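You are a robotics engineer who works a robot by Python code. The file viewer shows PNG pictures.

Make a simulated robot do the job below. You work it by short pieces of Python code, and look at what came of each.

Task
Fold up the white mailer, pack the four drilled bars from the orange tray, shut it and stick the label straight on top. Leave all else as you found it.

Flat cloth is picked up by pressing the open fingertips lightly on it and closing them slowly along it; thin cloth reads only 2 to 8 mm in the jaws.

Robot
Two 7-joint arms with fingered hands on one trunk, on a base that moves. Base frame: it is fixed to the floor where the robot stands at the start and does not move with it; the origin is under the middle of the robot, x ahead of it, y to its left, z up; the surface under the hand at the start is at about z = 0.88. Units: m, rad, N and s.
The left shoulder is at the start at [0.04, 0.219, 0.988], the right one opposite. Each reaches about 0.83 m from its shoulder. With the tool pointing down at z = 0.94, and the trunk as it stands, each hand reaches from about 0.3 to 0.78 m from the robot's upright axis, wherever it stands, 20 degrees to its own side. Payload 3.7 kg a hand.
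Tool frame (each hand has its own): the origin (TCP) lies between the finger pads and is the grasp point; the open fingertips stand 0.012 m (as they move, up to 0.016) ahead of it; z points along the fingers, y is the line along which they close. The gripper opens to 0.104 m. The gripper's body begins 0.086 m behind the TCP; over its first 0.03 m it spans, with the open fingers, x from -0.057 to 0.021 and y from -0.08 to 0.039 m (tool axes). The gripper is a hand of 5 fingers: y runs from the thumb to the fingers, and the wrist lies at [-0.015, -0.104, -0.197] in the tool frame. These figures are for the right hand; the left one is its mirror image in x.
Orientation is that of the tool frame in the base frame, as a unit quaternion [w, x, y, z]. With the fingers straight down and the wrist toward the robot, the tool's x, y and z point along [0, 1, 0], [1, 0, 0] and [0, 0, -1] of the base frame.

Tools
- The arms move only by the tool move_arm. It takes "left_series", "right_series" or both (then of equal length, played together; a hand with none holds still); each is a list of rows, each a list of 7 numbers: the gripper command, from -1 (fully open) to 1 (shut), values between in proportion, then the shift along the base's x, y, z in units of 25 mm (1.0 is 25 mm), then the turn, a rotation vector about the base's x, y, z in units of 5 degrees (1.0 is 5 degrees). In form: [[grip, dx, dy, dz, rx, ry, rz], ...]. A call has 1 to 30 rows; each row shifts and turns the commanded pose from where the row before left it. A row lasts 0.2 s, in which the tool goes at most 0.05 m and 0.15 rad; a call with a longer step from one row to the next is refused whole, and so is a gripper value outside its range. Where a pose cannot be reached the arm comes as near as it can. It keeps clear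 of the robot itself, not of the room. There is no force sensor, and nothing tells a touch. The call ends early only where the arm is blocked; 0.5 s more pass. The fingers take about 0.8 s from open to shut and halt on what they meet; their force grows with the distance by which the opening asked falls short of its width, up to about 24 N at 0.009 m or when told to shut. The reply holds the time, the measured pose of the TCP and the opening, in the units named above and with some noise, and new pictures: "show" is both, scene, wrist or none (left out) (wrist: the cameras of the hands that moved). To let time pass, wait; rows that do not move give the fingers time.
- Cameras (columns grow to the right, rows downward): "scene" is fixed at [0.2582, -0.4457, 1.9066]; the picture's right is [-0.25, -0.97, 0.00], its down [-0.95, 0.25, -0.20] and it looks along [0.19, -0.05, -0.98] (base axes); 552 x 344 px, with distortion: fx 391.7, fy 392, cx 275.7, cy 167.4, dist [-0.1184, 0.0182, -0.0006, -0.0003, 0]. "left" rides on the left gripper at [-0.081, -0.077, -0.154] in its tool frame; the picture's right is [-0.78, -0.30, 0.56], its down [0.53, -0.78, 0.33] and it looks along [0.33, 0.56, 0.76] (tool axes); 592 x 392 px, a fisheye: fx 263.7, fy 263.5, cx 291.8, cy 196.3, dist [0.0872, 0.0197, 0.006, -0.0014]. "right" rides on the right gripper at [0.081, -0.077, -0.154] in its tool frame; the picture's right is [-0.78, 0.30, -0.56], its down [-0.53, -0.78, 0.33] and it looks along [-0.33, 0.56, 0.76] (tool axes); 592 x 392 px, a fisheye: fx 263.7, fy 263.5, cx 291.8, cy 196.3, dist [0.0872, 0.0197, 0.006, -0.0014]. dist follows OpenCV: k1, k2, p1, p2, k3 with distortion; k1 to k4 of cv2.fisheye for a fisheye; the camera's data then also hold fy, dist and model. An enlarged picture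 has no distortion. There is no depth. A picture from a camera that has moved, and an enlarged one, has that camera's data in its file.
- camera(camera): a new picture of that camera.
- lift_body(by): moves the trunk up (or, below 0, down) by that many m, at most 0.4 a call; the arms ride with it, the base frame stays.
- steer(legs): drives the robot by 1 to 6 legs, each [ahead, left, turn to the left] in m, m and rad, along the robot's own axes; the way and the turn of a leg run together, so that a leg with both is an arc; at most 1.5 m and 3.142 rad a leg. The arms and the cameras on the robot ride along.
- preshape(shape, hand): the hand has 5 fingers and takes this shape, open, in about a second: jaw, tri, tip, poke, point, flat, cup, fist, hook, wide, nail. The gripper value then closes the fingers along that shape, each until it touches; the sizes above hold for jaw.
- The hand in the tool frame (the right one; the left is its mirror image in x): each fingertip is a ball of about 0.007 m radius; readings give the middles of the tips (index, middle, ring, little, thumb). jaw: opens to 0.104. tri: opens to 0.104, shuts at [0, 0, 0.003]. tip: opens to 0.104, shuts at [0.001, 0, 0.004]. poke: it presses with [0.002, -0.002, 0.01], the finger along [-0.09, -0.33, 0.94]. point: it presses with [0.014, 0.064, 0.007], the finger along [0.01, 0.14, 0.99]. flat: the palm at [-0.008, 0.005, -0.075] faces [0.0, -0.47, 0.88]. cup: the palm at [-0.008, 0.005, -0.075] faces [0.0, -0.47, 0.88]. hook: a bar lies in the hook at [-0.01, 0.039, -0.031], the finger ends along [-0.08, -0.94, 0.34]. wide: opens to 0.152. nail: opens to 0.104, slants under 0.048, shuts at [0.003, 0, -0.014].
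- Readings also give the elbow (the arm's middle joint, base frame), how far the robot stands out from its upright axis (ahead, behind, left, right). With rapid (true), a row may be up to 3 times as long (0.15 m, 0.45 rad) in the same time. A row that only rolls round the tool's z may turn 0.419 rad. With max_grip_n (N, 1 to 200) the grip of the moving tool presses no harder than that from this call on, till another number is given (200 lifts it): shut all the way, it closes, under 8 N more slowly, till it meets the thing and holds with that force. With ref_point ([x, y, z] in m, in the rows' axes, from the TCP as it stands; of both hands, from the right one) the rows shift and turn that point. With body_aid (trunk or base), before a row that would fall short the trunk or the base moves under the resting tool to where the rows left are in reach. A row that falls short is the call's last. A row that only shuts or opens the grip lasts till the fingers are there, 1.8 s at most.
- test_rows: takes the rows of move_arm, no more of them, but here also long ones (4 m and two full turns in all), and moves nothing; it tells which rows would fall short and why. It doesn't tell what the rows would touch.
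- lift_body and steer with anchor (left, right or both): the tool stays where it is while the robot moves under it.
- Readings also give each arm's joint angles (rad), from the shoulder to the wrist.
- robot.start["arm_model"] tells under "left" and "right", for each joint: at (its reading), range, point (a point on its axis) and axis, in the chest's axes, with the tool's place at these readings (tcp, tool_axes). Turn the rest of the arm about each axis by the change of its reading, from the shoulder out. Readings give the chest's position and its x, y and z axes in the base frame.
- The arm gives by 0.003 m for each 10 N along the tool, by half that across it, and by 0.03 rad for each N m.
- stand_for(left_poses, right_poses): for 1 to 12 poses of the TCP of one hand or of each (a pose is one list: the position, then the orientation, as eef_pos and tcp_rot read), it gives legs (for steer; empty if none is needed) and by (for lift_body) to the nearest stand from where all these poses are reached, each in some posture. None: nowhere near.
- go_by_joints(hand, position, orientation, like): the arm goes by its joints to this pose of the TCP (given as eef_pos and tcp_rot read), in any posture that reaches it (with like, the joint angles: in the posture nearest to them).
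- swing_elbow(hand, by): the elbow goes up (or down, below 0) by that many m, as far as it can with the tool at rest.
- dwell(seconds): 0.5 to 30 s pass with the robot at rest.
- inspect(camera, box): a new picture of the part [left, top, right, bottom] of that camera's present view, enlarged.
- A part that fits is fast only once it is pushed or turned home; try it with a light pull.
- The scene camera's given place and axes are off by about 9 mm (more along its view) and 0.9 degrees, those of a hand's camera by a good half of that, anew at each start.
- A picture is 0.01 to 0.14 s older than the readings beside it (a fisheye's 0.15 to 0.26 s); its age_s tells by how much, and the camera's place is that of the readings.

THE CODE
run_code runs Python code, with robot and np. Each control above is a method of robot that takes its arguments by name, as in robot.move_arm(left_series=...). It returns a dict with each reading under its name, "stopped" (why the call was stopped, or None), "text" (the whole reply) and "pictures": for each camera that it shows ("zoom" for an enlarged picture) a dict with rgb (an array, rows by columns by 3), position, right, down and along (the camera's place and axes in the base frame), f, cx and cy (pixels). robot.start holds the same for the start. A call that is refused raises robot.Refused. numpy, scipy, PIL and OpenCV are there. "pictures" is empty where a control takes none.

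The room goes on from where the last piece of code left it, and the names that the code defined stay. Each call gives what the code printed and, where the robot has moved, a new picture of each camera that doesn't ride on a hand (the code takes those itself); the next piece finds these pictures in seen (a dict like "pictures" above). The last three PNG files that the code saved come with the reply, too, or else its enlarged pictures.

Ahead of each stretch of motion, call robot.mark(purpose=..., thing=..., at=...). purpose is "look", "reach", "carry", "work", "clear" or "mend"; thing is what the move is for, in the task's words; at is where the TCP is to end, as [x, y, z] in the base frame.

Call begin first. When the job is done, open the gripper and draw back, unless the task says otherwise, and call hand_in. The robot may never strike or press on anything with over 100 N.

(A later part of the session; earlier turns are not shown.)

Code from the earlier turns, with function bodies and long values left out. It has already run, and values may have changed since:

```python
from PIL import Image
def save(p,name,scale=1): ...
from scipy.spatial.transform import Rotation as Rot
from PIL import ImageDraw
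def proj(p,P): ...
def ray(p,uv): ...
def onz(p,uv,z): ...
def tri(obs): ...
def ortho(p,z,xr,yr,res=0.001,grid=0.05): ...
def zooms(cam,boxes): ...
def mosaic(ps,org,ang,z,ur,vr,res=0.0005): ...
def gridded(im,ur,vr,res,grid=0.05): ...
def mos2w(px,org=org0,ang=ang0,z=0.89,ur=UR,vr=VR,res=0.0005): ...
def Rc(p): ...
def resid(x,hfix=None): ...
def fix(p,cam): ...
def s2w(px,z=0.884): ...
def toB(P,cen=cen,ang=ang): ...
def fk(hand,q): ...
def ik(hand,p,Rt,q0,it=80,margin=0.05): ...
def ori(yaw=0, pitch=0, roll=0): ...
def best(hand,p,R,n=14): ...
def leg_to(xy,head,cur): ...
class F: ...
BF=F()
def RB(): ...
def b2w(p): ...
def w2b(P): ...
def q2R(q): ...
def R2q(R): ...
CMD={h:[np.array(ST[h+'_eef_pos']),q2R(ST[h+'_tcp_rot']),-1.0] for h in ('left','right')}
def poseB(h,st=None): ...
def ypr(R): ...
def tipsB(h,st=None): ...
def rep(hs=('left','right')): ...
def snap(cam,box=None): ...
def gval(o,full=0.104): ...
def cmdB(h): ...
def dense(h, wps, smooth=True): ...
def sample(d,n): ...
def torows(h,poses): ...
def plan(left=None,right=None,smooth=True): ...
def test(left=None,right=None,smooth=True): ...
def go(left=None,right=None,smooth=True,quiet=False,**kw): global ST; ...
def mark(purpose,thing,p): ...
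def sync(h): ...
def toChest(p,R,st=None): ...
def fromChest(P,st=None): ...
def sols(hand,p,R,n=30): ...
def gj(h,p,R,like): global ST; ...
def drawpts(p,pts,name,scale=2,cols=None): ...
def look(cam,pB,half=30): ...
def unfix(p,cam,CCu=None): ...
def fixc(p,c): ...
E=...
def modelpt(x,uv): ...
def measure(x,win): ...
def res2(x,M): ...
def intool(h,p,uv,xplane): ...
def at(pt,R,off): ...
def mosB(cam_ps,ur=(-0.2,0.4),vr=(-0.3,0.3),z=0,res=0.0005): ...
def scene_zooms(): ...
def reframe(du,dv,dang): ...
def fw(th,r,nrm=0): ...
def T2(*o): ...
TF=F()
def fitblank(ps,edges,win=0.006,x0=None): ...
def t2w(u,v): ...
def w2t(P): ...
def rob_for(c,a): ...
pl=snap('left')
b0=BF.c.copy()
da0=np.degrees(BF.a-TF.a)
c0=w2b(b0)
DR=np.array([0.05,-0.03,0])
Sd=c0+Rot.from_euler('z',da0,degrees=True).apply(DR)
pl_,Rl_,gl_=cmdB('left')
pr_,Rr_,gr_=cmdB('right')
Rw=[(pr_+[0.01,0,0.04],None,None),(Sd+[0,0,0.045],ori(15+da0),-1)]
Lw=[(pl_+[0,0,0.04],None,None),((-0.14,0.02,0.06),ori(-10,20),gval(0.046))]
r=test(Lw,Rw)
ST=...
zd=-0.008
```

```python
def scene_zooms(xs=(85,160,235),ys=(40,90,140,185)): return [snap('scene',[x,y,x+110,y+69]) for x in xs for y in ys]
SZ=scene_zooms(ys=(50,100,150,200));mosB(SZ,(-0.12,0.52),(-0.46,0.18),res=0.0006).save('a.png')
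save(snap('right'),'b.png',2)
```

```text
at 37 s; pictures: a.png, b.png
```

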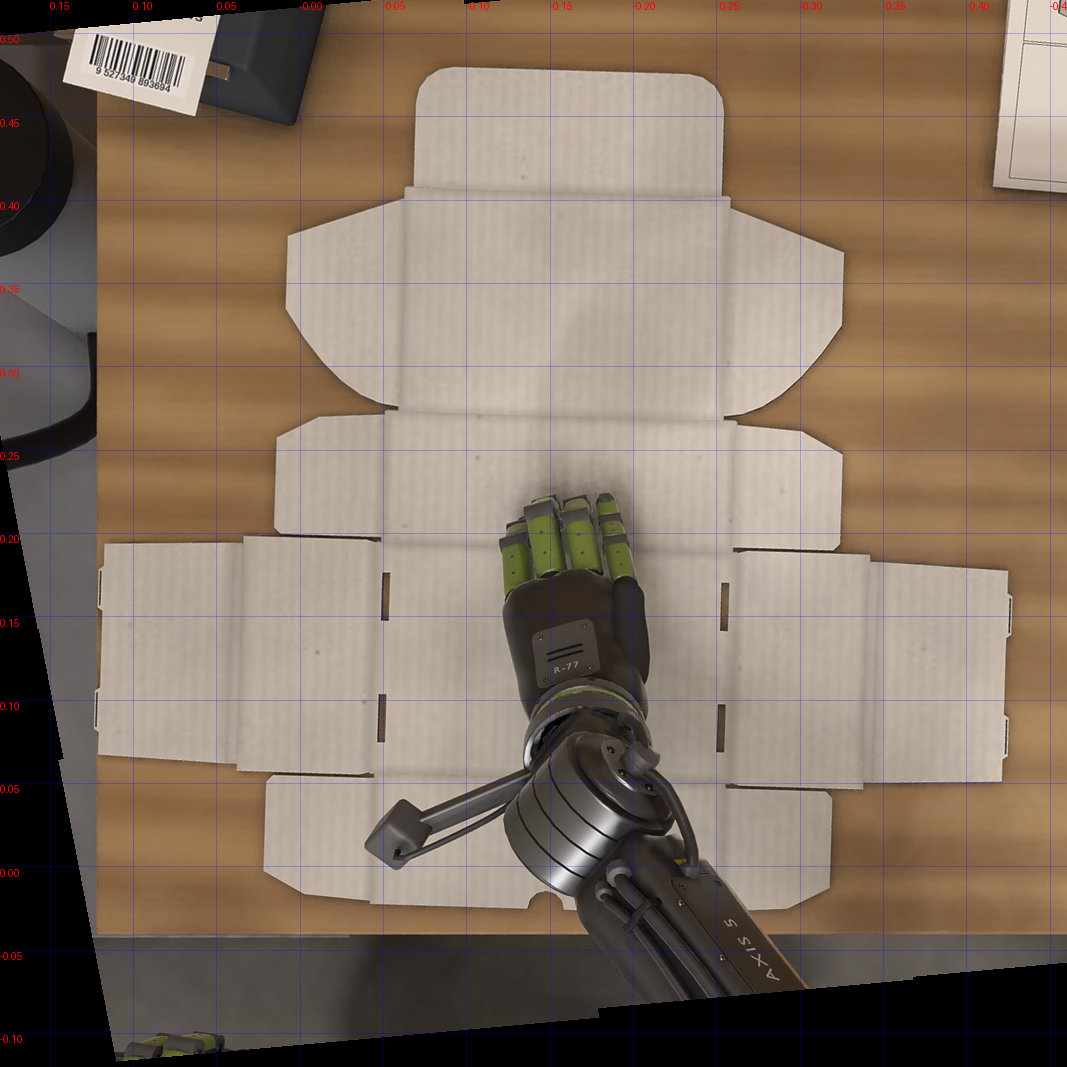

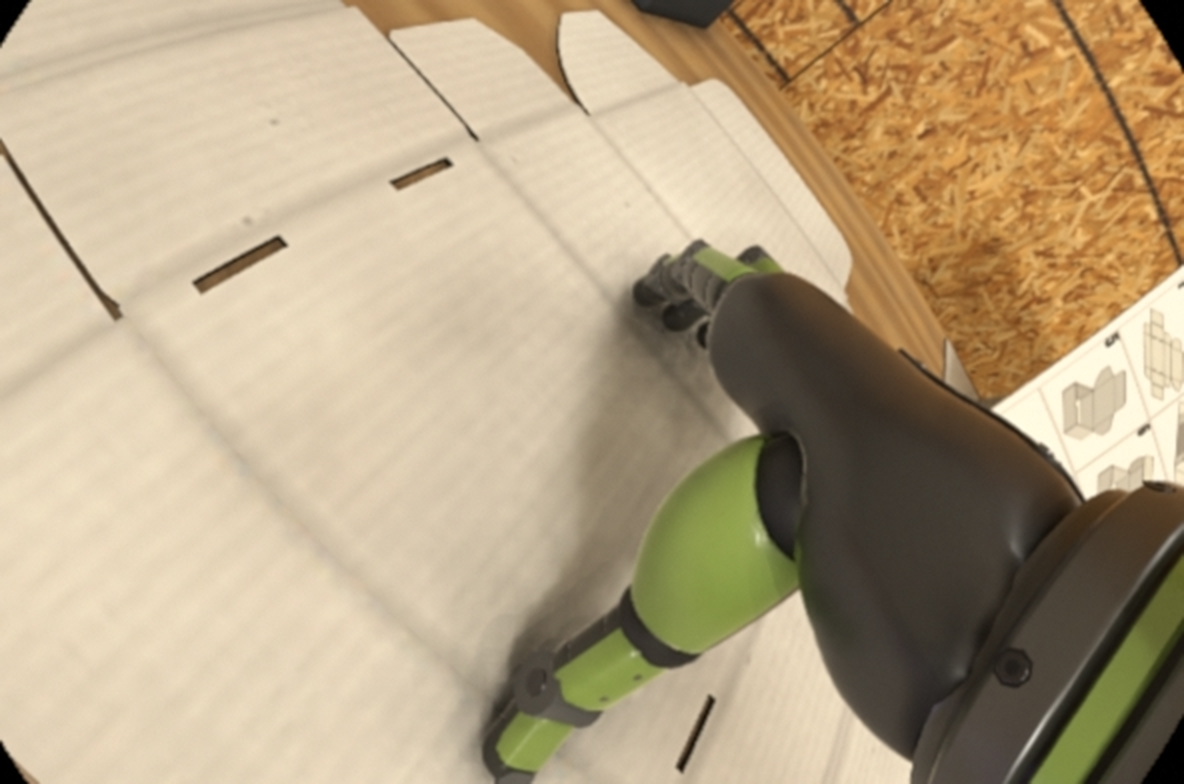

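```python
T=tipsB('right')
save(look('left',T[0]+[0,0,0.01],14),'a.png',1.5)
save(look('left',T[4]+[0,0,0.01],16),'b.png',1.5)
save(look('right',T[0],22),'c.png',1.5)
```

```text
at 37 s; pictures: a.png, b.png, c.png
```

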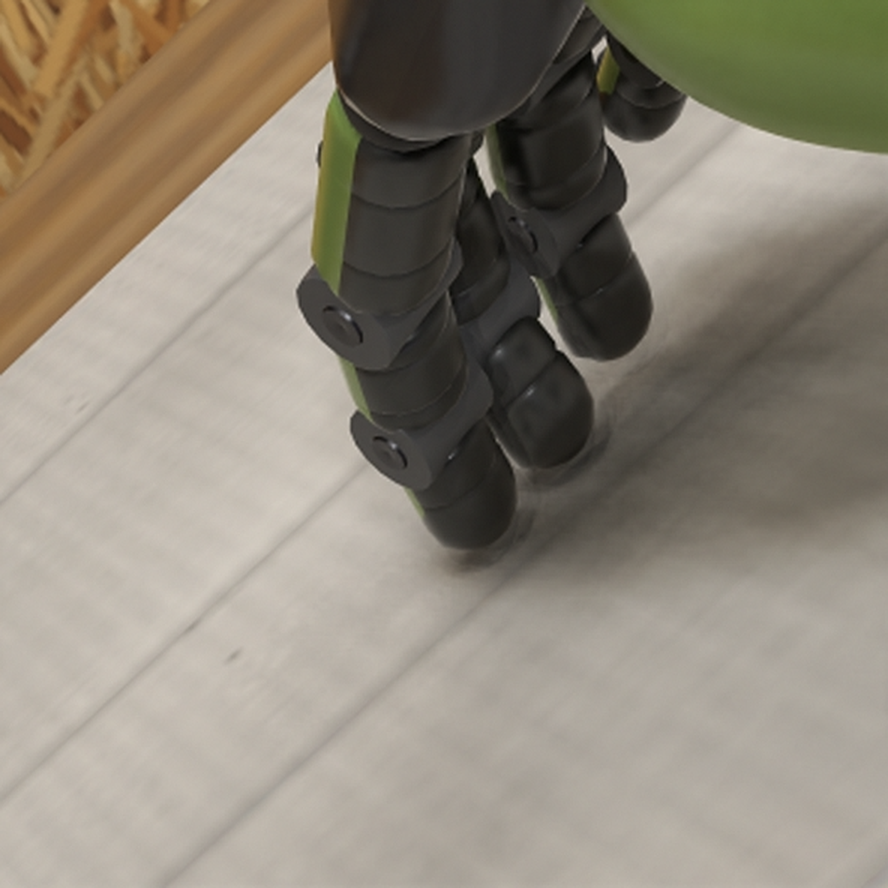

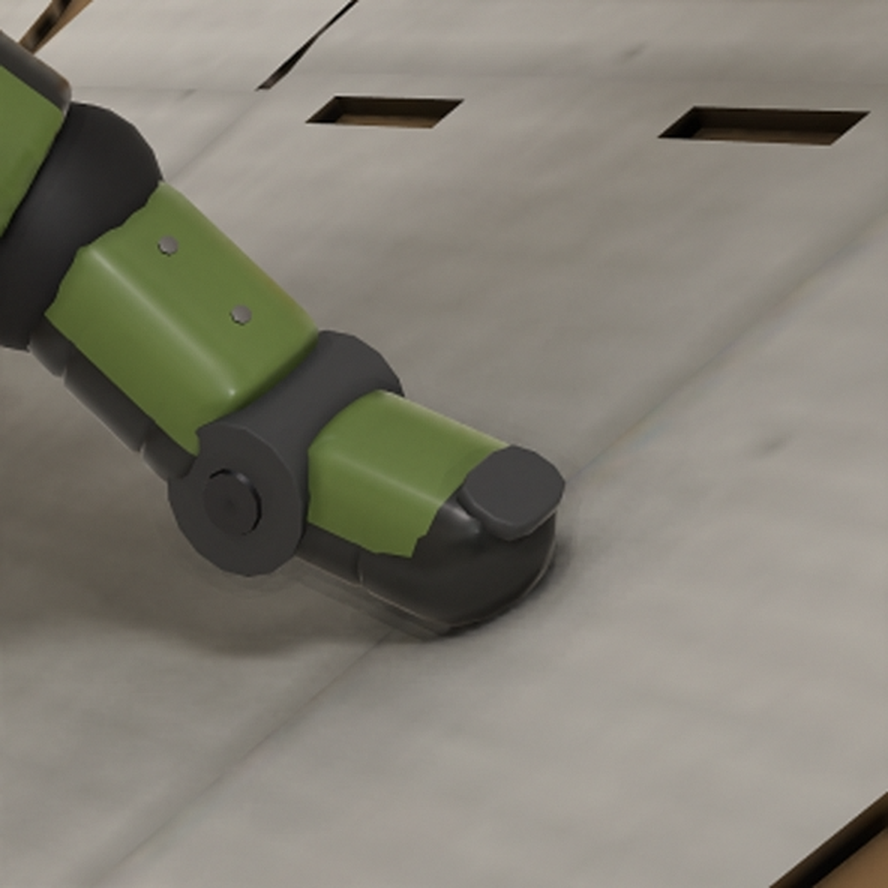

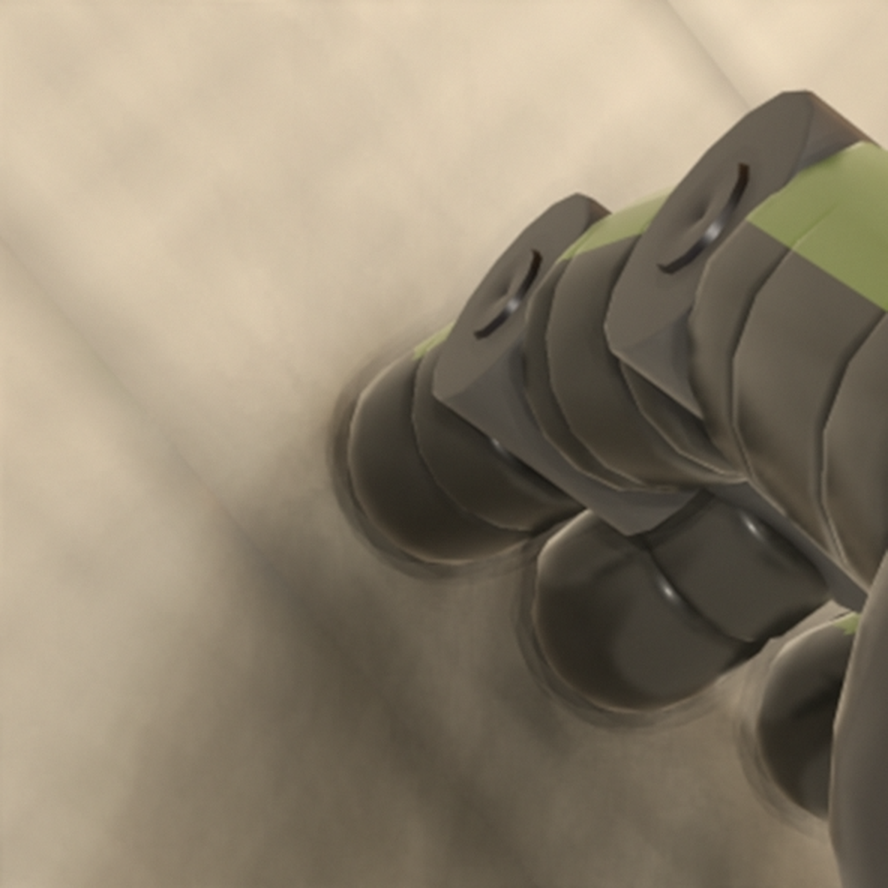

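```python
xx=fitblank(SZ,E,x0=[0.122,-0.152,np.radians(-1.8)])
c0=np.r_[xx[:2],0];da0=np.degrees(xx[2])
Sd=c0+Rot.from_euler('z',da0,degrees=True).apply(DR);zd=-0.0100
pr_,Rr_,_=cmdB('right');Rd=lambda a:ori(15+a,0.8,-18)
mark('mend','white mailer, to the table corner',Sd+[-0.06,0.02,zd])
go(None,[(pr_+[0.003,0,0.013],None,None,-1),(Sd+[0,0,0.004],Rd(da0),None,0.025),(Sd+[0,0,zd],None,None,0.007),(None,None,None,-0.5),(Sd+[-0.06,0.02,zd],Rd(da0/2),None,0.012)],smooth=False)
print(ST['right_fingertips'])
SZ=scene_zooms(ys=(50,100,150,200));mosB(SZ,(-0.14,0.5),(-0.46,0.18),res=0.0006).save('a.png')
```

```text
fit n 190 du dv [ 0.123  -0.1517] deg -1.7367288176398608 med 0.2110242248273741
12 rows, t 40.1
right tcpB [ 0.1156 -0.1642 -0.0081] ypr [ 14.    0.7 -18.3] err [ 0.0035 -0.0011  0.0019] gap 0.152 q [ 1.81  0.48 -2.08  1.48  1.07 -0.93  0.9 ] elb [-0.2  -0.34  0.29]
   index [ 0.1926 -0.1336  0.0055] mid [ 0.1975 -0.1506  0.0089] thumb [ 0.0327 -0.1803  0.0049]
[[0.0063, 0.0823, -0.0154], [-0.0116, 0.0829, -0.0131], [-0.028, 0.0833, -0.0171], [-0.0451, 0.0777, -0.0373], [0.0001, -0.0842, -0.0147]]
at 40 s; pictures: scene, a.png
```

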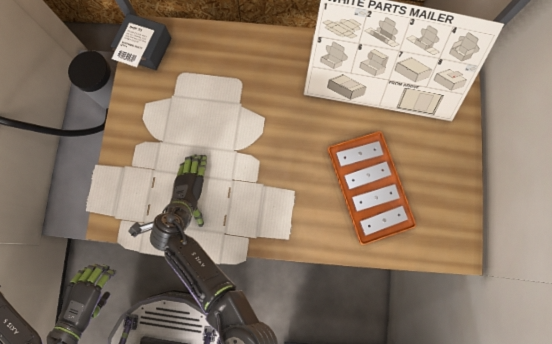

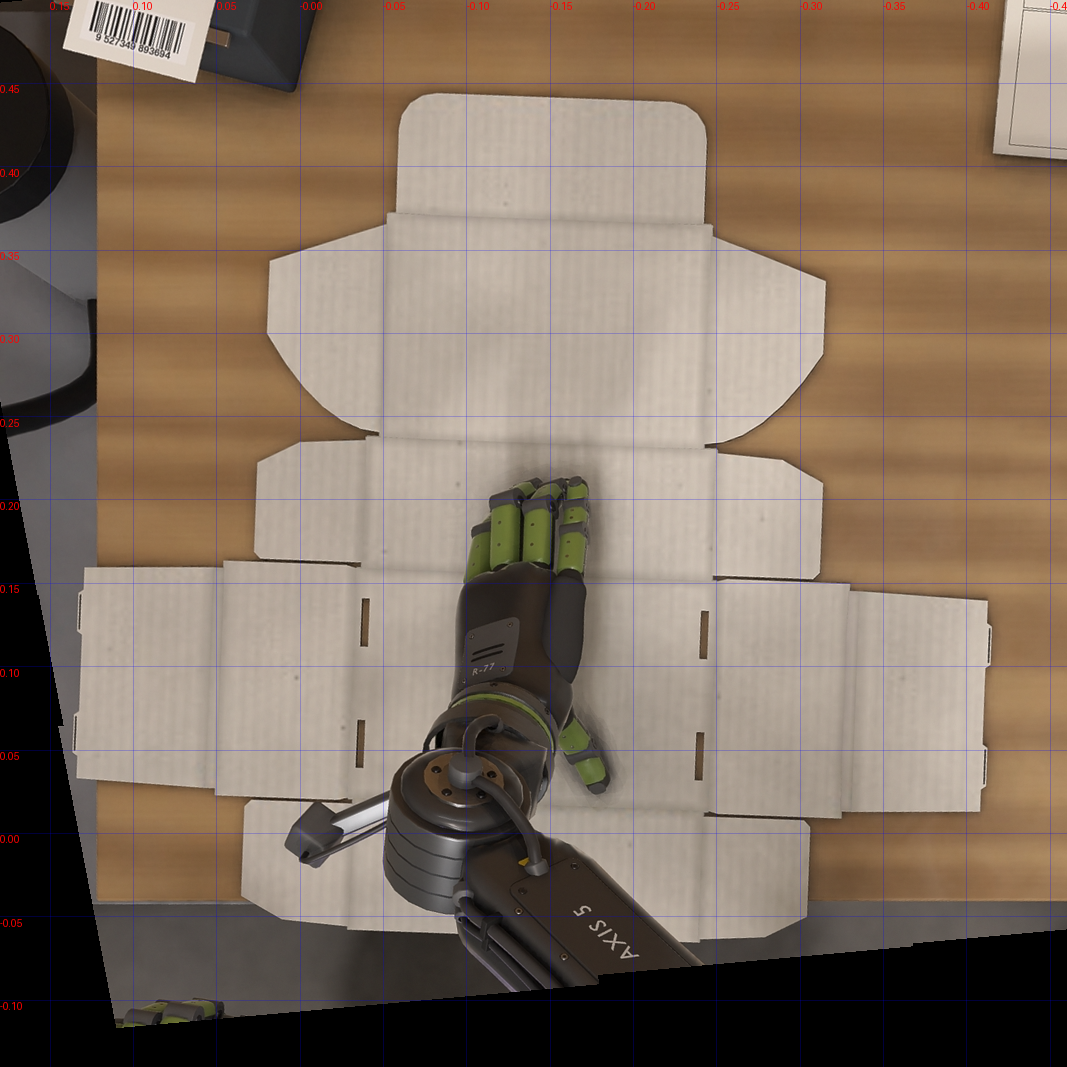

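```python
xx=fitblank(SZ,E,x0=[0.086,-0.140,np.radians(-2.1)])
reframe(xx[0],xx[1],np.degrees(xx[2]))
def t2b(u,v): return w2b(t2w(u,v))
print('table edge in B',t2b(-0.1865,0.06),t2b(-0.1865,-0.1))
pr_,Rr_,_=cmdB('right');pl_,Rl_,_=cmdB('left')
TH_L=np.array([-0.0012,-0.031,-0.0147]);Rh=ori(-10,26)
HOLD=np.array([0.03,-0.07,0.0])
Rw=[(pr_+[0.003,0,0.02],None,None,-1),(HOLD+[0,0,0.045],ori(70),None)]
Lw=[(at((-0.175,0.045,0.03),Rh,TH_L),Rh,None)]
r=test(Lw,Rw)
def fwc(th,r=0.070,nrm=-0.0085,v=0.045): return fw(th,r,nrm)+[0,v,0]
arc=[(at(fwc(t),ori(-10,26-20*min(t,90)/90),TH_L),ori(-10,26-20*min(t,90)/90),None,-1) for t in range(0,126,10)]
r=test(Lw+[(at((-0.165,0.045,-0.012),Rh,TH_L),Rh,None),(at((-0.141,0.045,-0.012),Rh,TH_L),Rh,None)]+arc,None)
```

```text
fit n 197 du dv [ 0.0869 -0.1391] deg -2.1252436572821116 med 0.21608227726721269
table edge in B [-0.1293  0.0368  0.    ] [-0.1234 -0.1231  0.    ]
9 rows: every row is in reach
left fingertips at the last pose, as now bent (base frame): [[0.33, -0.195, 0.922], [0.339, -0.18, 0.922], [0.347, -0.166, 0.926], [0.352, -0.15, 0.937], [0.286, -0.16, 0.896]]
right fingertips at the last pose, as now bent (base frame): [[0.48, -0.273, 0.942], [0.492, -0.284, 0.94], [0.505, -0.296, 0.944], [0.514, -0.312, 0.964], [0.373, -0.401, 0.942]]
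21 rows: left hand would fall short: row 14, 15, 16, 17, 18, 19, 20, 21 (row 14: the arm would meet the other arm; short by 0.006 m and 0.017 rad; another posture of the arm reaches the last pose; with body_aid the robot looks for a place from which the rows are in reach)
left fingertips at the last pose, as now bent (base frame): [[0.453, -0.243, 0.934], [0.462, -0.229, 0.934], [0.471, -0.216, 0.938], [0.479, -0.202, 0.951], [0.405, -0.206, 0.929]]
at 40 s; pictures: scene
```

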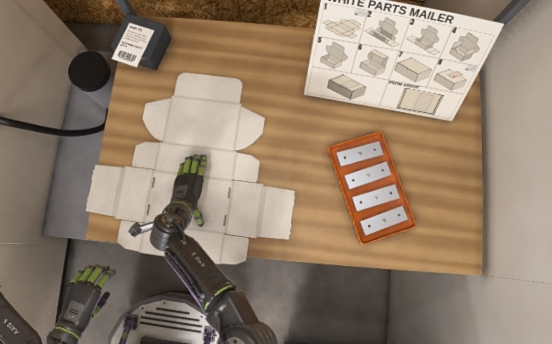

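```python
mark('reach','front wall of the white mailer',at((-0.141,0.045,-0.012),Rh,TH_L))
go(Lw,Rw,quiet=True)
ST=robot.preshape(shape='jaw',hand='right');CMD['right'][2]=-1.0
ST=robot.preshape(shape='nail',hand='left');CMD['left'][2]=-1.0
Lw=[(at((-0.172,0.045,0.02),Rh,TH_L),Rh,gval(0.044),-4),(at((-0.166,0.045,-0.012),Rh,TH_L),Rh,None,-3),(None,None,None,-1)]
Rw=[(HOLD+[0,0,0.022],None,gval(0.035),-4),(HOLD+[0,0,0.0095],None,None,-3),(None,None,None,-1)]
go(Lw,Rw)
print(ST['left_fingertips'],ST['right_fingertips'])
save(look('left',(-0.15,0.045,0),50),'a.png',1.5)
```

```text
8 rows, t 46.2
left tcpB [-0.1313  0.0394 -0.0122] ypr [-9.7 25.7 -0. ] err [ 0.0007 -0.0008 -0.0006] gap 0.0437 q [ 1.46  0.09 -1.81  1.91  0.3  -1.58  1.8 ] elb [-0.25  0.37  0.18]
   index [-0.1124  0.0356  0.0136] mid [-0.1532  0.0516  0.029 ] thumb [-0.163   0.0444 -0.0111]
right tcpB [ 0.0311 -0.0713  0.0134] ypr [69.8 -0.   0. ] err [ 0.0011 -0.0013  0.0039] gap 0.036 q [ 1.57  0.56 -1.62  0.82  2.16 -1.18 -1.07] elb [-0.28 -0.23  0.23]
   index [ 0.0343 -0.0475  0.0094] mid [ 0.0507 -0.0511  0.0095] thumb [ 0.0221 -0.0967  0.0105]
[[-0.0006, 0.0286, -0.0149], [0.0083, -0.0034, -0.0474], [0.0245, -0.007, -0.0548], [0.0366, -0.0081, -0.0619], [-0.0004, -0.0284, -0.0149]] [[0.0052, 0.0235, 0.004], [-0.0115, 0.0258, 0.0039], [-0.0269, 0.0256, 0.0002], [-0.043, 0.0269, -0.0126], [-0.0003, -0.0269, 0.0029]]
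at 46 s; pictures: scene, a.png
```

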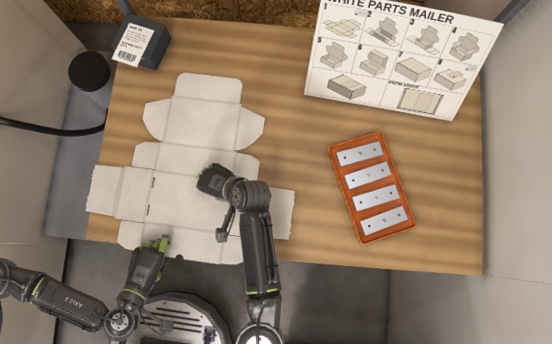

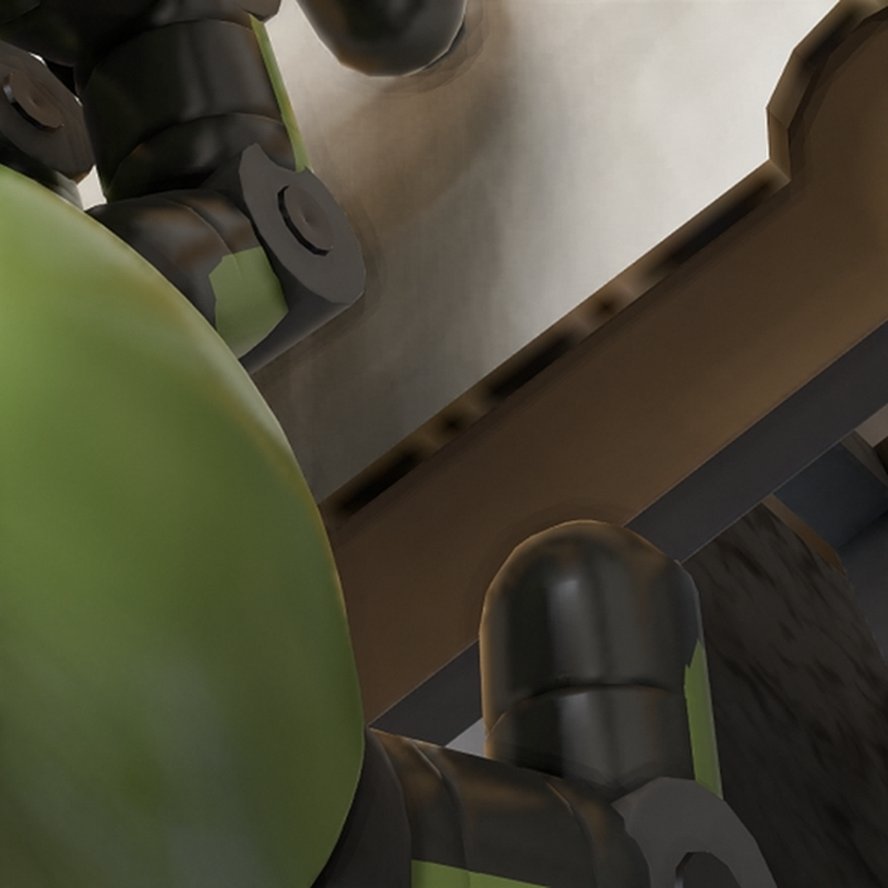

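```python
TH_L=np.array([-0.0004,-0.0284,-0.0149])
def oarc(t): return ori(-10,26-20*min(t,90)/90)
arc=[(at(fwc(t,r=0.0715-0.005*min(t,60)/60),oarc(t),TH_L),oarc(t),None,-1) for t in (4,12,22,33,44,55,66,77,88,98,108,117,125)]
Lw=[(at((-0.142,0.045,-0.0115),Rh,TH_L),Rh,None,0.012)]+arc
r=test(Lw,None)
if 'every row' in r['text']:
    mark('work','front wall of the white mailer',arc[-1][0])
    go(Lw,None)
    save(snap('left'),'a.png',2);save(snap('right'),'b.png',2)
```

```text
15 rows: every row is in reach
left fingertips at the last pose, as now bent (base frame): [[0.454, -0.239, 0.946], [0.428, -0.211, 0.975], [0.434, -0.195, 0.983], [0.438, -0.185, 0.99], [0.405, -0.208, 0.941]]
15 rows, t 49.6
left tcpB [-0.0088  0.0385  0.0479] ypr [-10.4   6.   -0. ] err [ 0.0001 -0.0017  0.0004] gap 0.0447 q [ 1.6   0.03 -1.56  1.28  0.91 -1.25  1.17] elb [-0.24  0.35  0.23]
   index [0.0176 0.0331 0.0657] mid [-0.0155  0.0482  0.0947] thumb [-0.0398  0.043   0.0594]
at 50 s; pictures: scene, a.png, b.png
```

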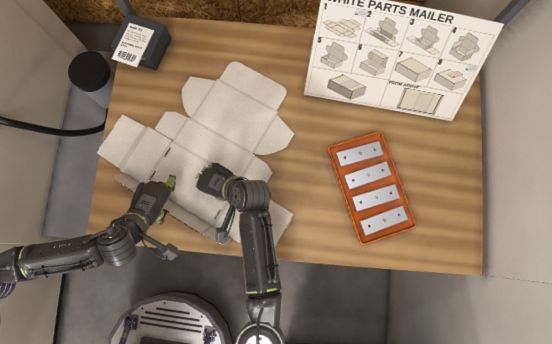

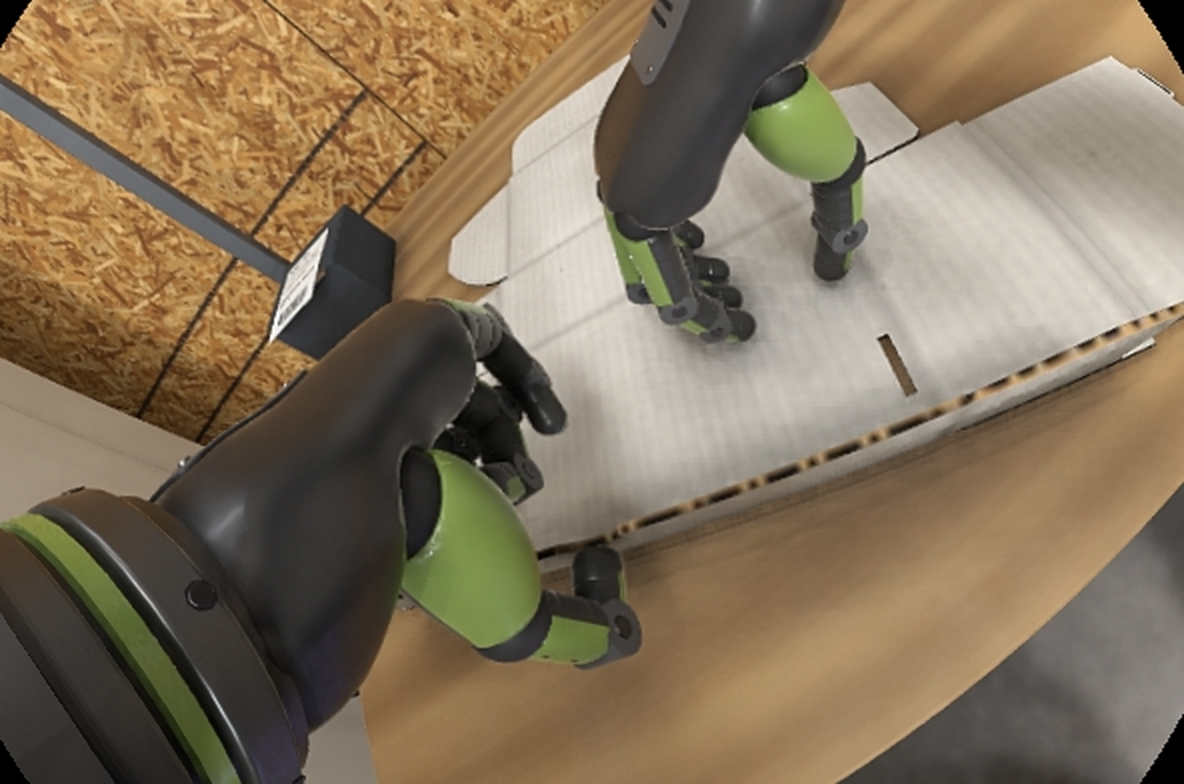

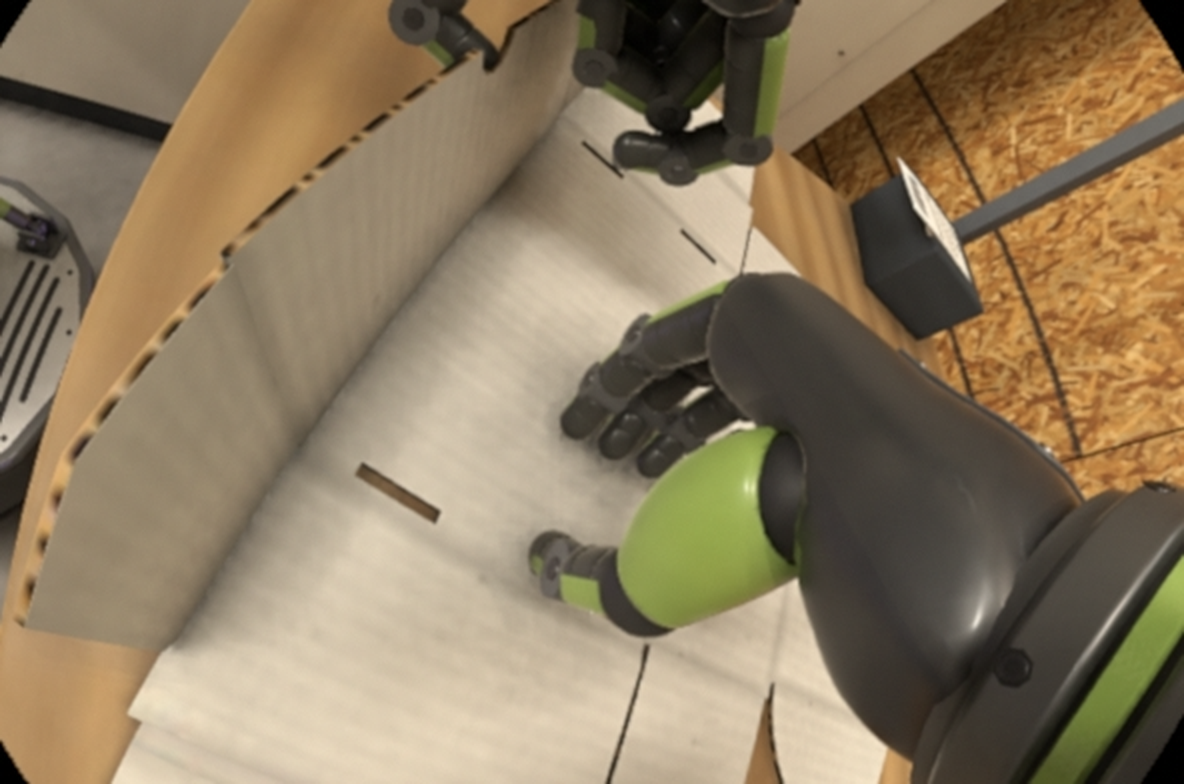

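```python
W2=0.0695;LS=0.110;LE=0.1055;LD=0.0974
def hinge(p,ax,deg):
    R=Rot.from_rotvec(np.array(ax,float)*np.radians(deg)).as_matrix();T=np.eye(4);T[:3,:3]=R;T[:3,3]=np.array(p)-R@np.array(p);return T
ear=[(0.0715,LE),(0.0715,0.166),(0.0755,0.1697),(0.130,0.1697),(0.143,0.145),(0.146,LE)]
dust=[(0.1505,LD),(0.1525,0.109),(0.158,0.121),(0.166,0.133),(0.177,0.145),(0.191,0.156),(0.207,0.167),(0.251,0.167),(0.276,LD)]
ANG=dict(F=0,B=0,lid=0,tuck=0,eFL=0,eFR=0,eBL=0,eBR=0,dL=0,dR=0,oL=0,oR=0,iL=0,iR=0)
def panels(A=None,**kw):
    A=dict(A or ANG);A.update(kw);P={};I=np.eye(4)
    def add(n,T,poly): P[n]=(np.c_[np.array(poly,float),np.zeros(len(poly)),np.ones(len(poly))]@T.T)[:,:3]
    add('base',I,[(-W2,-LS),(-W2,LS),(W2,LS),(W2,-LS)])
    TFw=hinge((-W2,0,0),(0,1,0),A['F']);TB=hinge((W2,0,0),(0,-1,0),A['B']);TL=TB@hinge((0.148,0,0),(0,-1,0),A['lid']);TT=TL@hinge((0.282,0,0),(0,-1,0),A['tuck'])
    add('F',TFw,[(-W2,-LE),(-W2,LE),(-0.1476,LE),(-0.1476,0.0105),(-0.137,0),(-0.1476,-0.0105),(-0.1476,-LE)])
    add('B',TB,[(W2,-LE),(W2,LE),(0.148,LE),(0.148,-LE)]);add('lid',TL,[(0.148,-LD),(0.148,LD),(0.282,LD),(0.282,-LD)])
    add('tuck',TT,[(0.282,-0.0925),(0.282,0.0925),(0.333,0.0925),(0.349,0.086),(0.355,0.07),(0.355,-0.07),(0.349,-0.086),(0.333,-0.0925)])
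    for s_,n in ((1,'L'),(-1,'R')):
        add('eF'+n,TFw@hinge((0,s_*LE,0),(s_,0,0),A['eF'+n]),[(-a,s_*b) for a,b in ear])
        add('eB'+n,TB@hinge((0,s_*LE,0),(s_,0,0),A['eB'+n]),[(a,s_*b) for a,b in ear])
        add('d'+n,TL@hinge((0,s_*LD,0),(s_,0,0),A['d'+n]),[(a,s_*b) for a,b in dust])
        To=hinge((0,s_*LS,0),(s_,0,0),A['o'+n]);add('o'+n,To,[(-0.0701,s_*LS),(-0.0701,s_*0.188),(0.0701,s_*0.188),(0.0701,s_*LS)])
        Ti=To@hinge((0,s_*0.188,0),(s_,0,0),A['i'+n]/2)@hinge((0,s_*0.195,0),(s_,0,0),A['i'+n]/2)
        add('i'+n,Ti,[(-0.066,s_*0.195),(-0.063,s_*0.271),(0.063,s_*0.271),(0.066,s_*0.195)])
        for k,su in enumerate((1,-1)): add('s%d'%k+n,I,[(su*0.0225,s_*0.0995),(su*0.0505,s_*0.0995),(su*0.0505,s_*0.104),(su*0.0225,s_*0.104)])
    return P
def overlay(p,name,scale=2,only=None,**kw):
    im=Image.fromarray(np.asarray(p['rgb']).astype(np.uint8));im=im.resize((int(im.width*scale),int(im.height*scale)),Image.LANCZOS);d=ImageDraw.Draw(im)
    for n,poly in panels(**kw).items():
        if only and n not in only: continue
        for a,b in zip(poly,np.roll(poly,-1,0)):
            P=(a+np.linspace(0,1,12)[:,None]*(b-a))@RB().T+BF.c
            if ((P-p['position'])@p['along']).min()<0.01: continue
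            d.line([tuple(q) for q in (proj(p,P)+.5)*scale-.5],fill=(255,0,0),width=1)
    im.save(name);return im
S=snap('scene');a_=w2b(onz(S,(124,116),0.882)[0]);b_=w2b(onz(S,(293,213),0.882)[0]);print(a_,b_)
an=np.arctan2(*(a_-b_)[[1,0]])-np.pi/2;c_=(a_+b_)[:2]/2-0.063*np.array([np.cos(an),np.sin(an)])
SZ=scene_zooms(ys=(50,100,150,200));EB=E[2:]
xx=fitblank(SZ,EB,win=0.008,x0=[c_[0],c_[1],an]);reframe(xx[0],xx[1],np.degrees(xx[2]));print(w2t(BF.c),np.degrees(BF.a-TF.a))
rep();ANG['F']=95
overlay(snap('right'),'a.png');overlay(snap('left'),'b.png');overlay(snap('scene',[85,50,315,255]),'c.png')
```

```text
[ 0.2076  0.22   -0.    ] [ 0.0049 -0.2739 -0.    ]
fit n 133 du dv [ 0.0496 -0.0007] deg -22.699804110922162 med 0.1422763568587937
[-0.0091  0.0159  0.    ] -24.825047768204275
left tcpB [-0.0689  0.0137  0.0479] ypr [12.3  6.  -0. ] err [ 0.0008 -0.0015  0.0004] gap 0.0447 q [ 1.6   0.03 -1.56  1.28  0.91 -1.25  1.17] elb [-0.41  0.21  0.23]
   index [-0.0425  0.0188  0.0657] mid [-0.0789  0.02    0.0947] thumb [-0.0993  0.0058  0.0594]
right tcpB [ 0.0109 -0.0709  0.0133] ypr [92.6  0.2 -0.3] err [0.0021 0.0006 0.0038] gap 0.0346 q [ 1.58  0.56 -1.62  0.83  2.16 -1.18 -1.07] elb [-0.21 -0.34  0.22]
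   index [ 0.0046 -0.0476  0.0094] mid [ 0.0212 -0.0445  0.0096] thumb [ 0.0131 -0.0954  0.0101]
at 50 s; pictures: a.png, b.png, c.png
```

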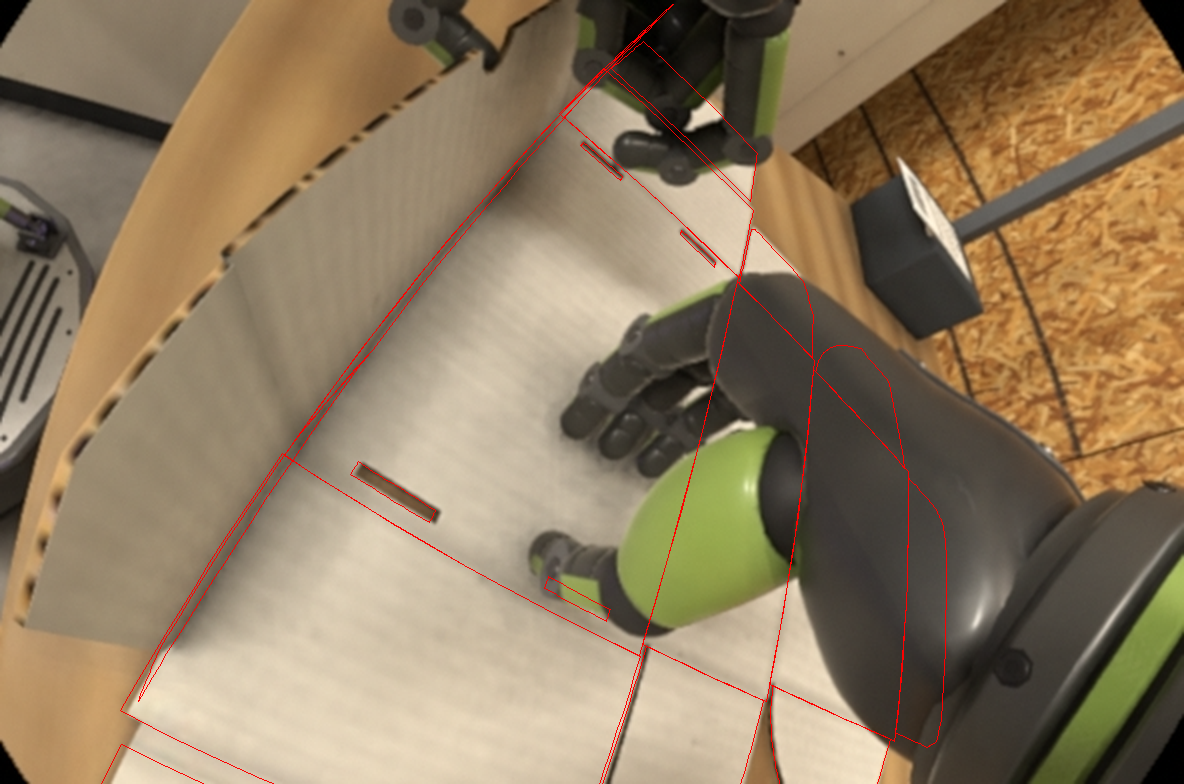

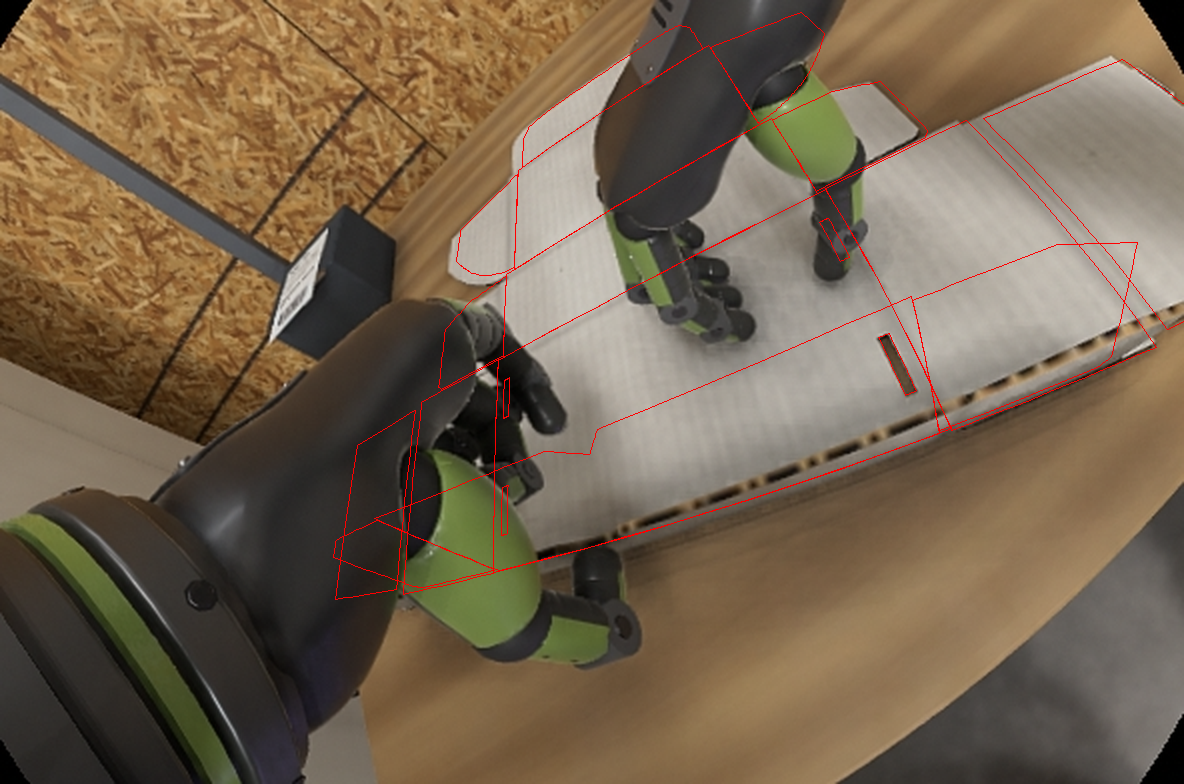

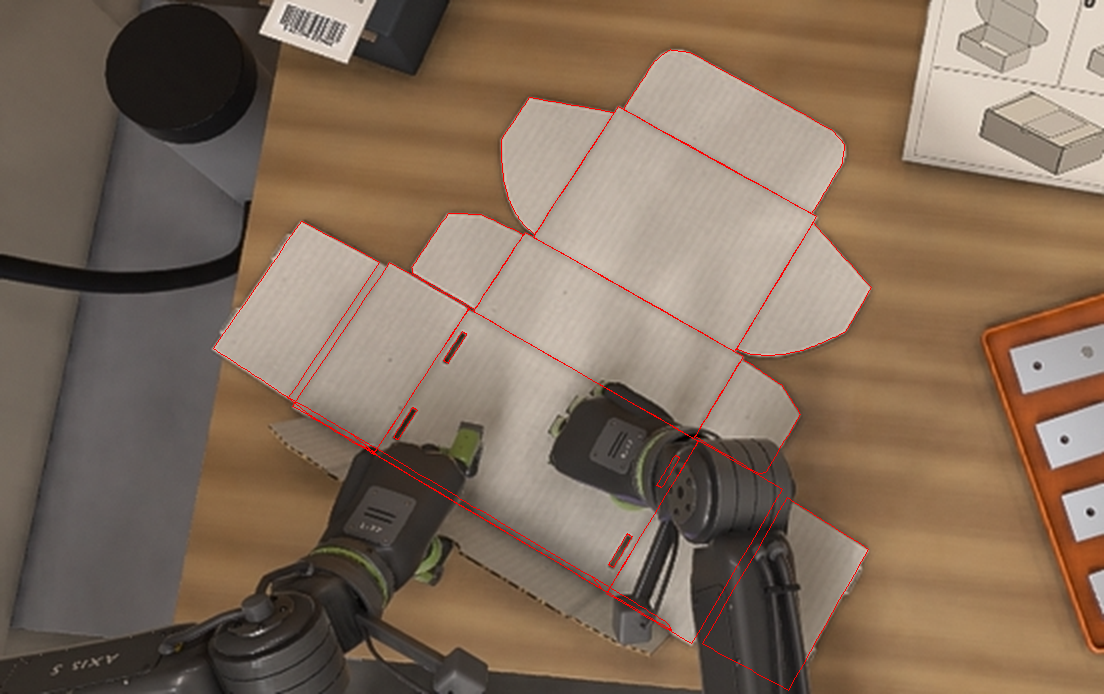

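```python
mark('reach','front wall of the white mailer, to pinch it',cmdB('left')[0])
ST=robot.preshape(shape='jaw',hand='left');CMD['left'][2]=-1.0
rep(('left',))
R_=snap('right');S_=snap('scene',[85,50,315,255])
overlay(R_,'a.png',only=['F','eFR','eFL','base'],F=55);overlay(S_,'b.png',only=['F','eFR','eFL','base'],F=55)
```

```text
left tcpB [-0.0689  0.0129  0.048 ] ypr [12.3  6.   0.1] err [ 0.0008 -0.0022  0.0005] gap 0.0945 q [ 1.6   0.03 -1.56  1.28  0.91 -1.25  1.17] elb [-0.41  0.21  0.23]
   index [-0.0104  0.0197  0.0509] mid [-0.0163  0.0365  0.0502] thumb [-0.1274  0.0009  0.0411]
at 50 s; pictures: scene, a.png, b.png
```

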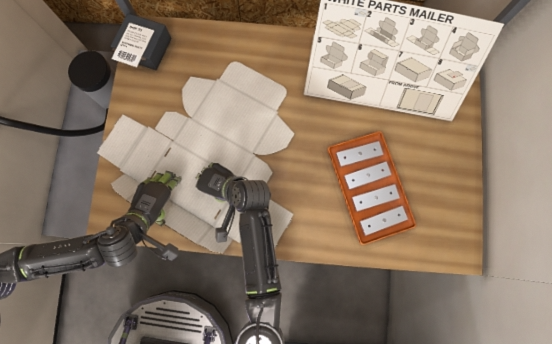

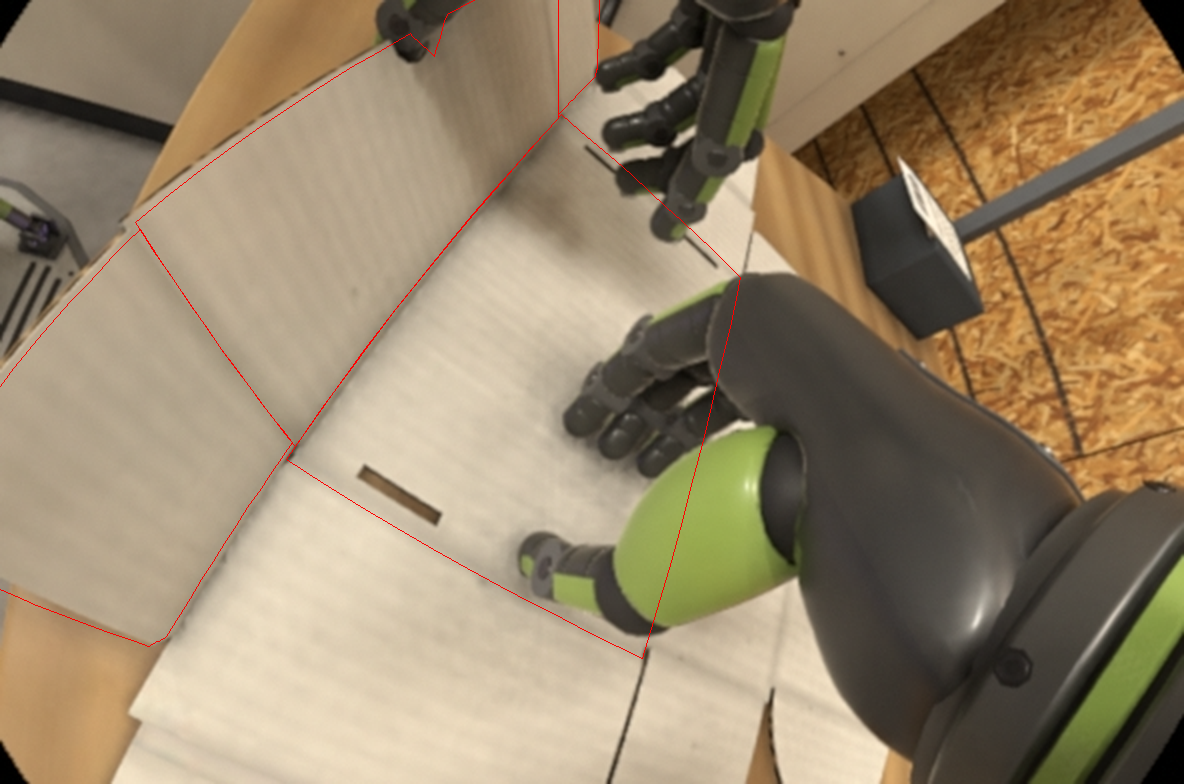

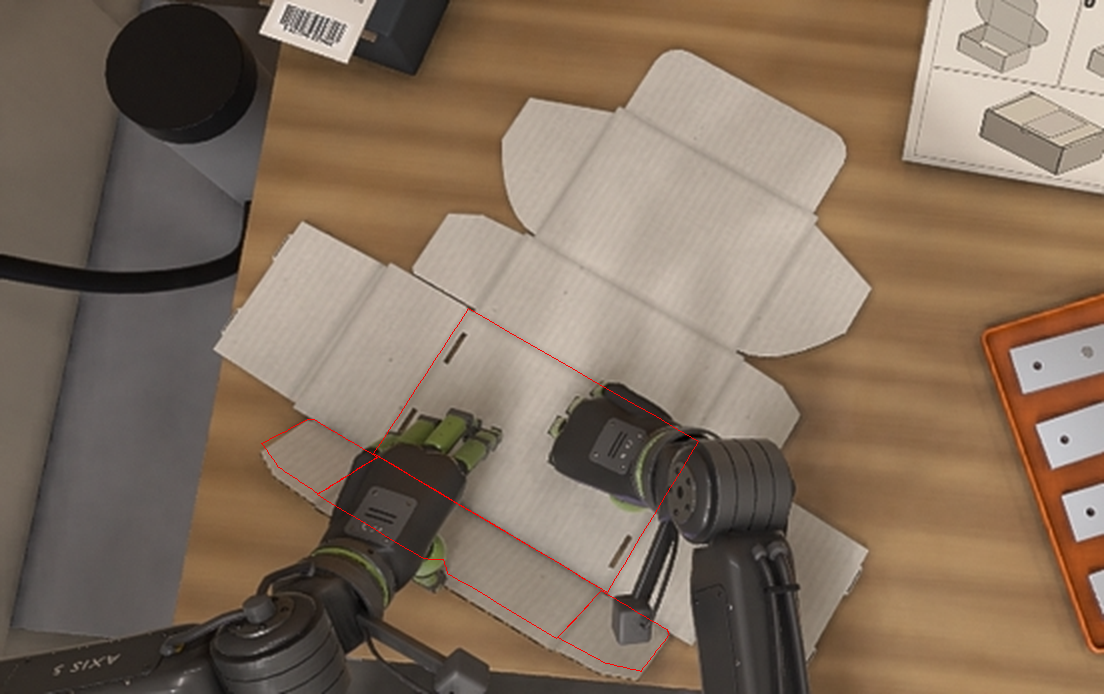

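```python
ANG['F']=53
cur=np.array(ST['robot x, y, heading']);print(w2t([cur[0],cur[1],0.882]),np.degrees(cur[2]-TF.a))
leg=leg_to(t2w(-0.515,0.015)[:2],TF.a,cur);print(leg)
mark('reach','front wall of the white mailer, to pinch it',(-0.089,0.02,0.026))
ST=robot.steer(legs=[leg],anchor='both');print(ST['stopped'],ST['robot x, y, heading'],ST['clock']);rep()
cur=np.array(ST['robot x, y, heading']);print(w2t([cur[0],cur[1],0.882]),np.degrees(cur[2]-TF.a))
```

```text
[-0.6559  0.1748  0.    ] -1.842397013135999
[0.14349575961200842, -0.15756000833206146, 0.0321558940081324]
None [-0.0006, -0.1122, -0.348] 55.6
left tcpB [-0.0713  0.0113  0.0478] ypr [12.6  5.9 -0.3] err [-0.0016 -0.0038  0.0003] gap 0.0917 q [ 1.61  0.57 -1.55  2.18  0.88 -1.46  1.43] elb [-0.33  0.26  0.23]
   index [-0.0128  0.0184  0.0507] mid [-0.016   0.0347  0.0493] thumb [-0.1247 -0.0016  0.0412]
right tcpB [ 0.0091 -0.0732  0.0124] ypr [92.9  0.1  0. ] err [ 0.0004 -0.0017  0.0029] gap 0.0359 q [ 1.74  0.71 -1.81  1.76  1.8  -0.78 -0.22] elb [-0.02 -0.46  0.26]
   index [ 0.0025 -0.0492  0.0082] mid [ 0.0189 -0.049   0.008 ] thumb [ 0.01   -0.0983  0.0086]
[-0.5103  0.0163  0.    ] -0.18081940725661025
at 56 s; pictures: scene
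```

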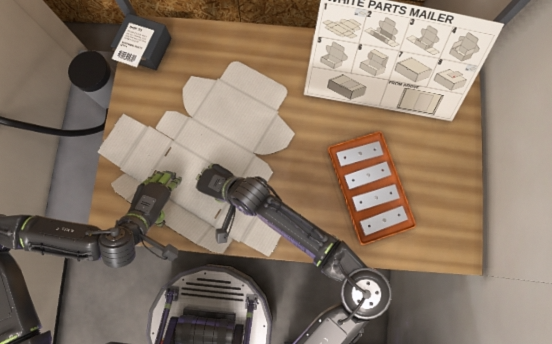

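```python
sync('left');sync('right');CMD['right'][0]=CMD['right'][0]-[0,0,0.003]
Lw=[((-0.082,0.014,0.048),ori(9,10),gval(0.09),-1),((-0.088,0.02,0.036),ori(2,20),gval(0.05),-2),((-0.0888,0.02,0.026),ori(0,22),gval(0.028),-2)]
r=test(Lw,None)
if 'every row' in r['text']:
    go(Lw,None);overlay(snap('right'),'a.png',only=['F','eFR','eFL','base'])
    save(look('left',(-0.089,0.0,0.03),80),'b.png',1.5)
```

```text
5 rows: every row is in reach
left fingertips at the last pose, as now bent (base frame): [[0.457, -0.248, 0.926], [0.47, -0.237, 0.926], [0.48, -0.224, 0.93], [0.484, -0.206, 0.946], [0.385, -0.169, 0.885]]
5 rows, t 59.1
left tcpB [-0.0886  0.0198  0.0297] ypr [-0.2 21.7  0.1] err [ 0.0002 -0.0002  0.0037] gap 0.0609 q [ 1.44  0.8  -1.66  2.39  0.36 -1.19  1.4 ] elb [-0.4   0.29  0.2 ]
   index [-0.0687  0.0135  0.0332] mid [-0.0664  0.0305  0.0352] thumb [-0.136   0.0189  0.0075]
at 59 s; pictures: scene, a.png, b.png
```

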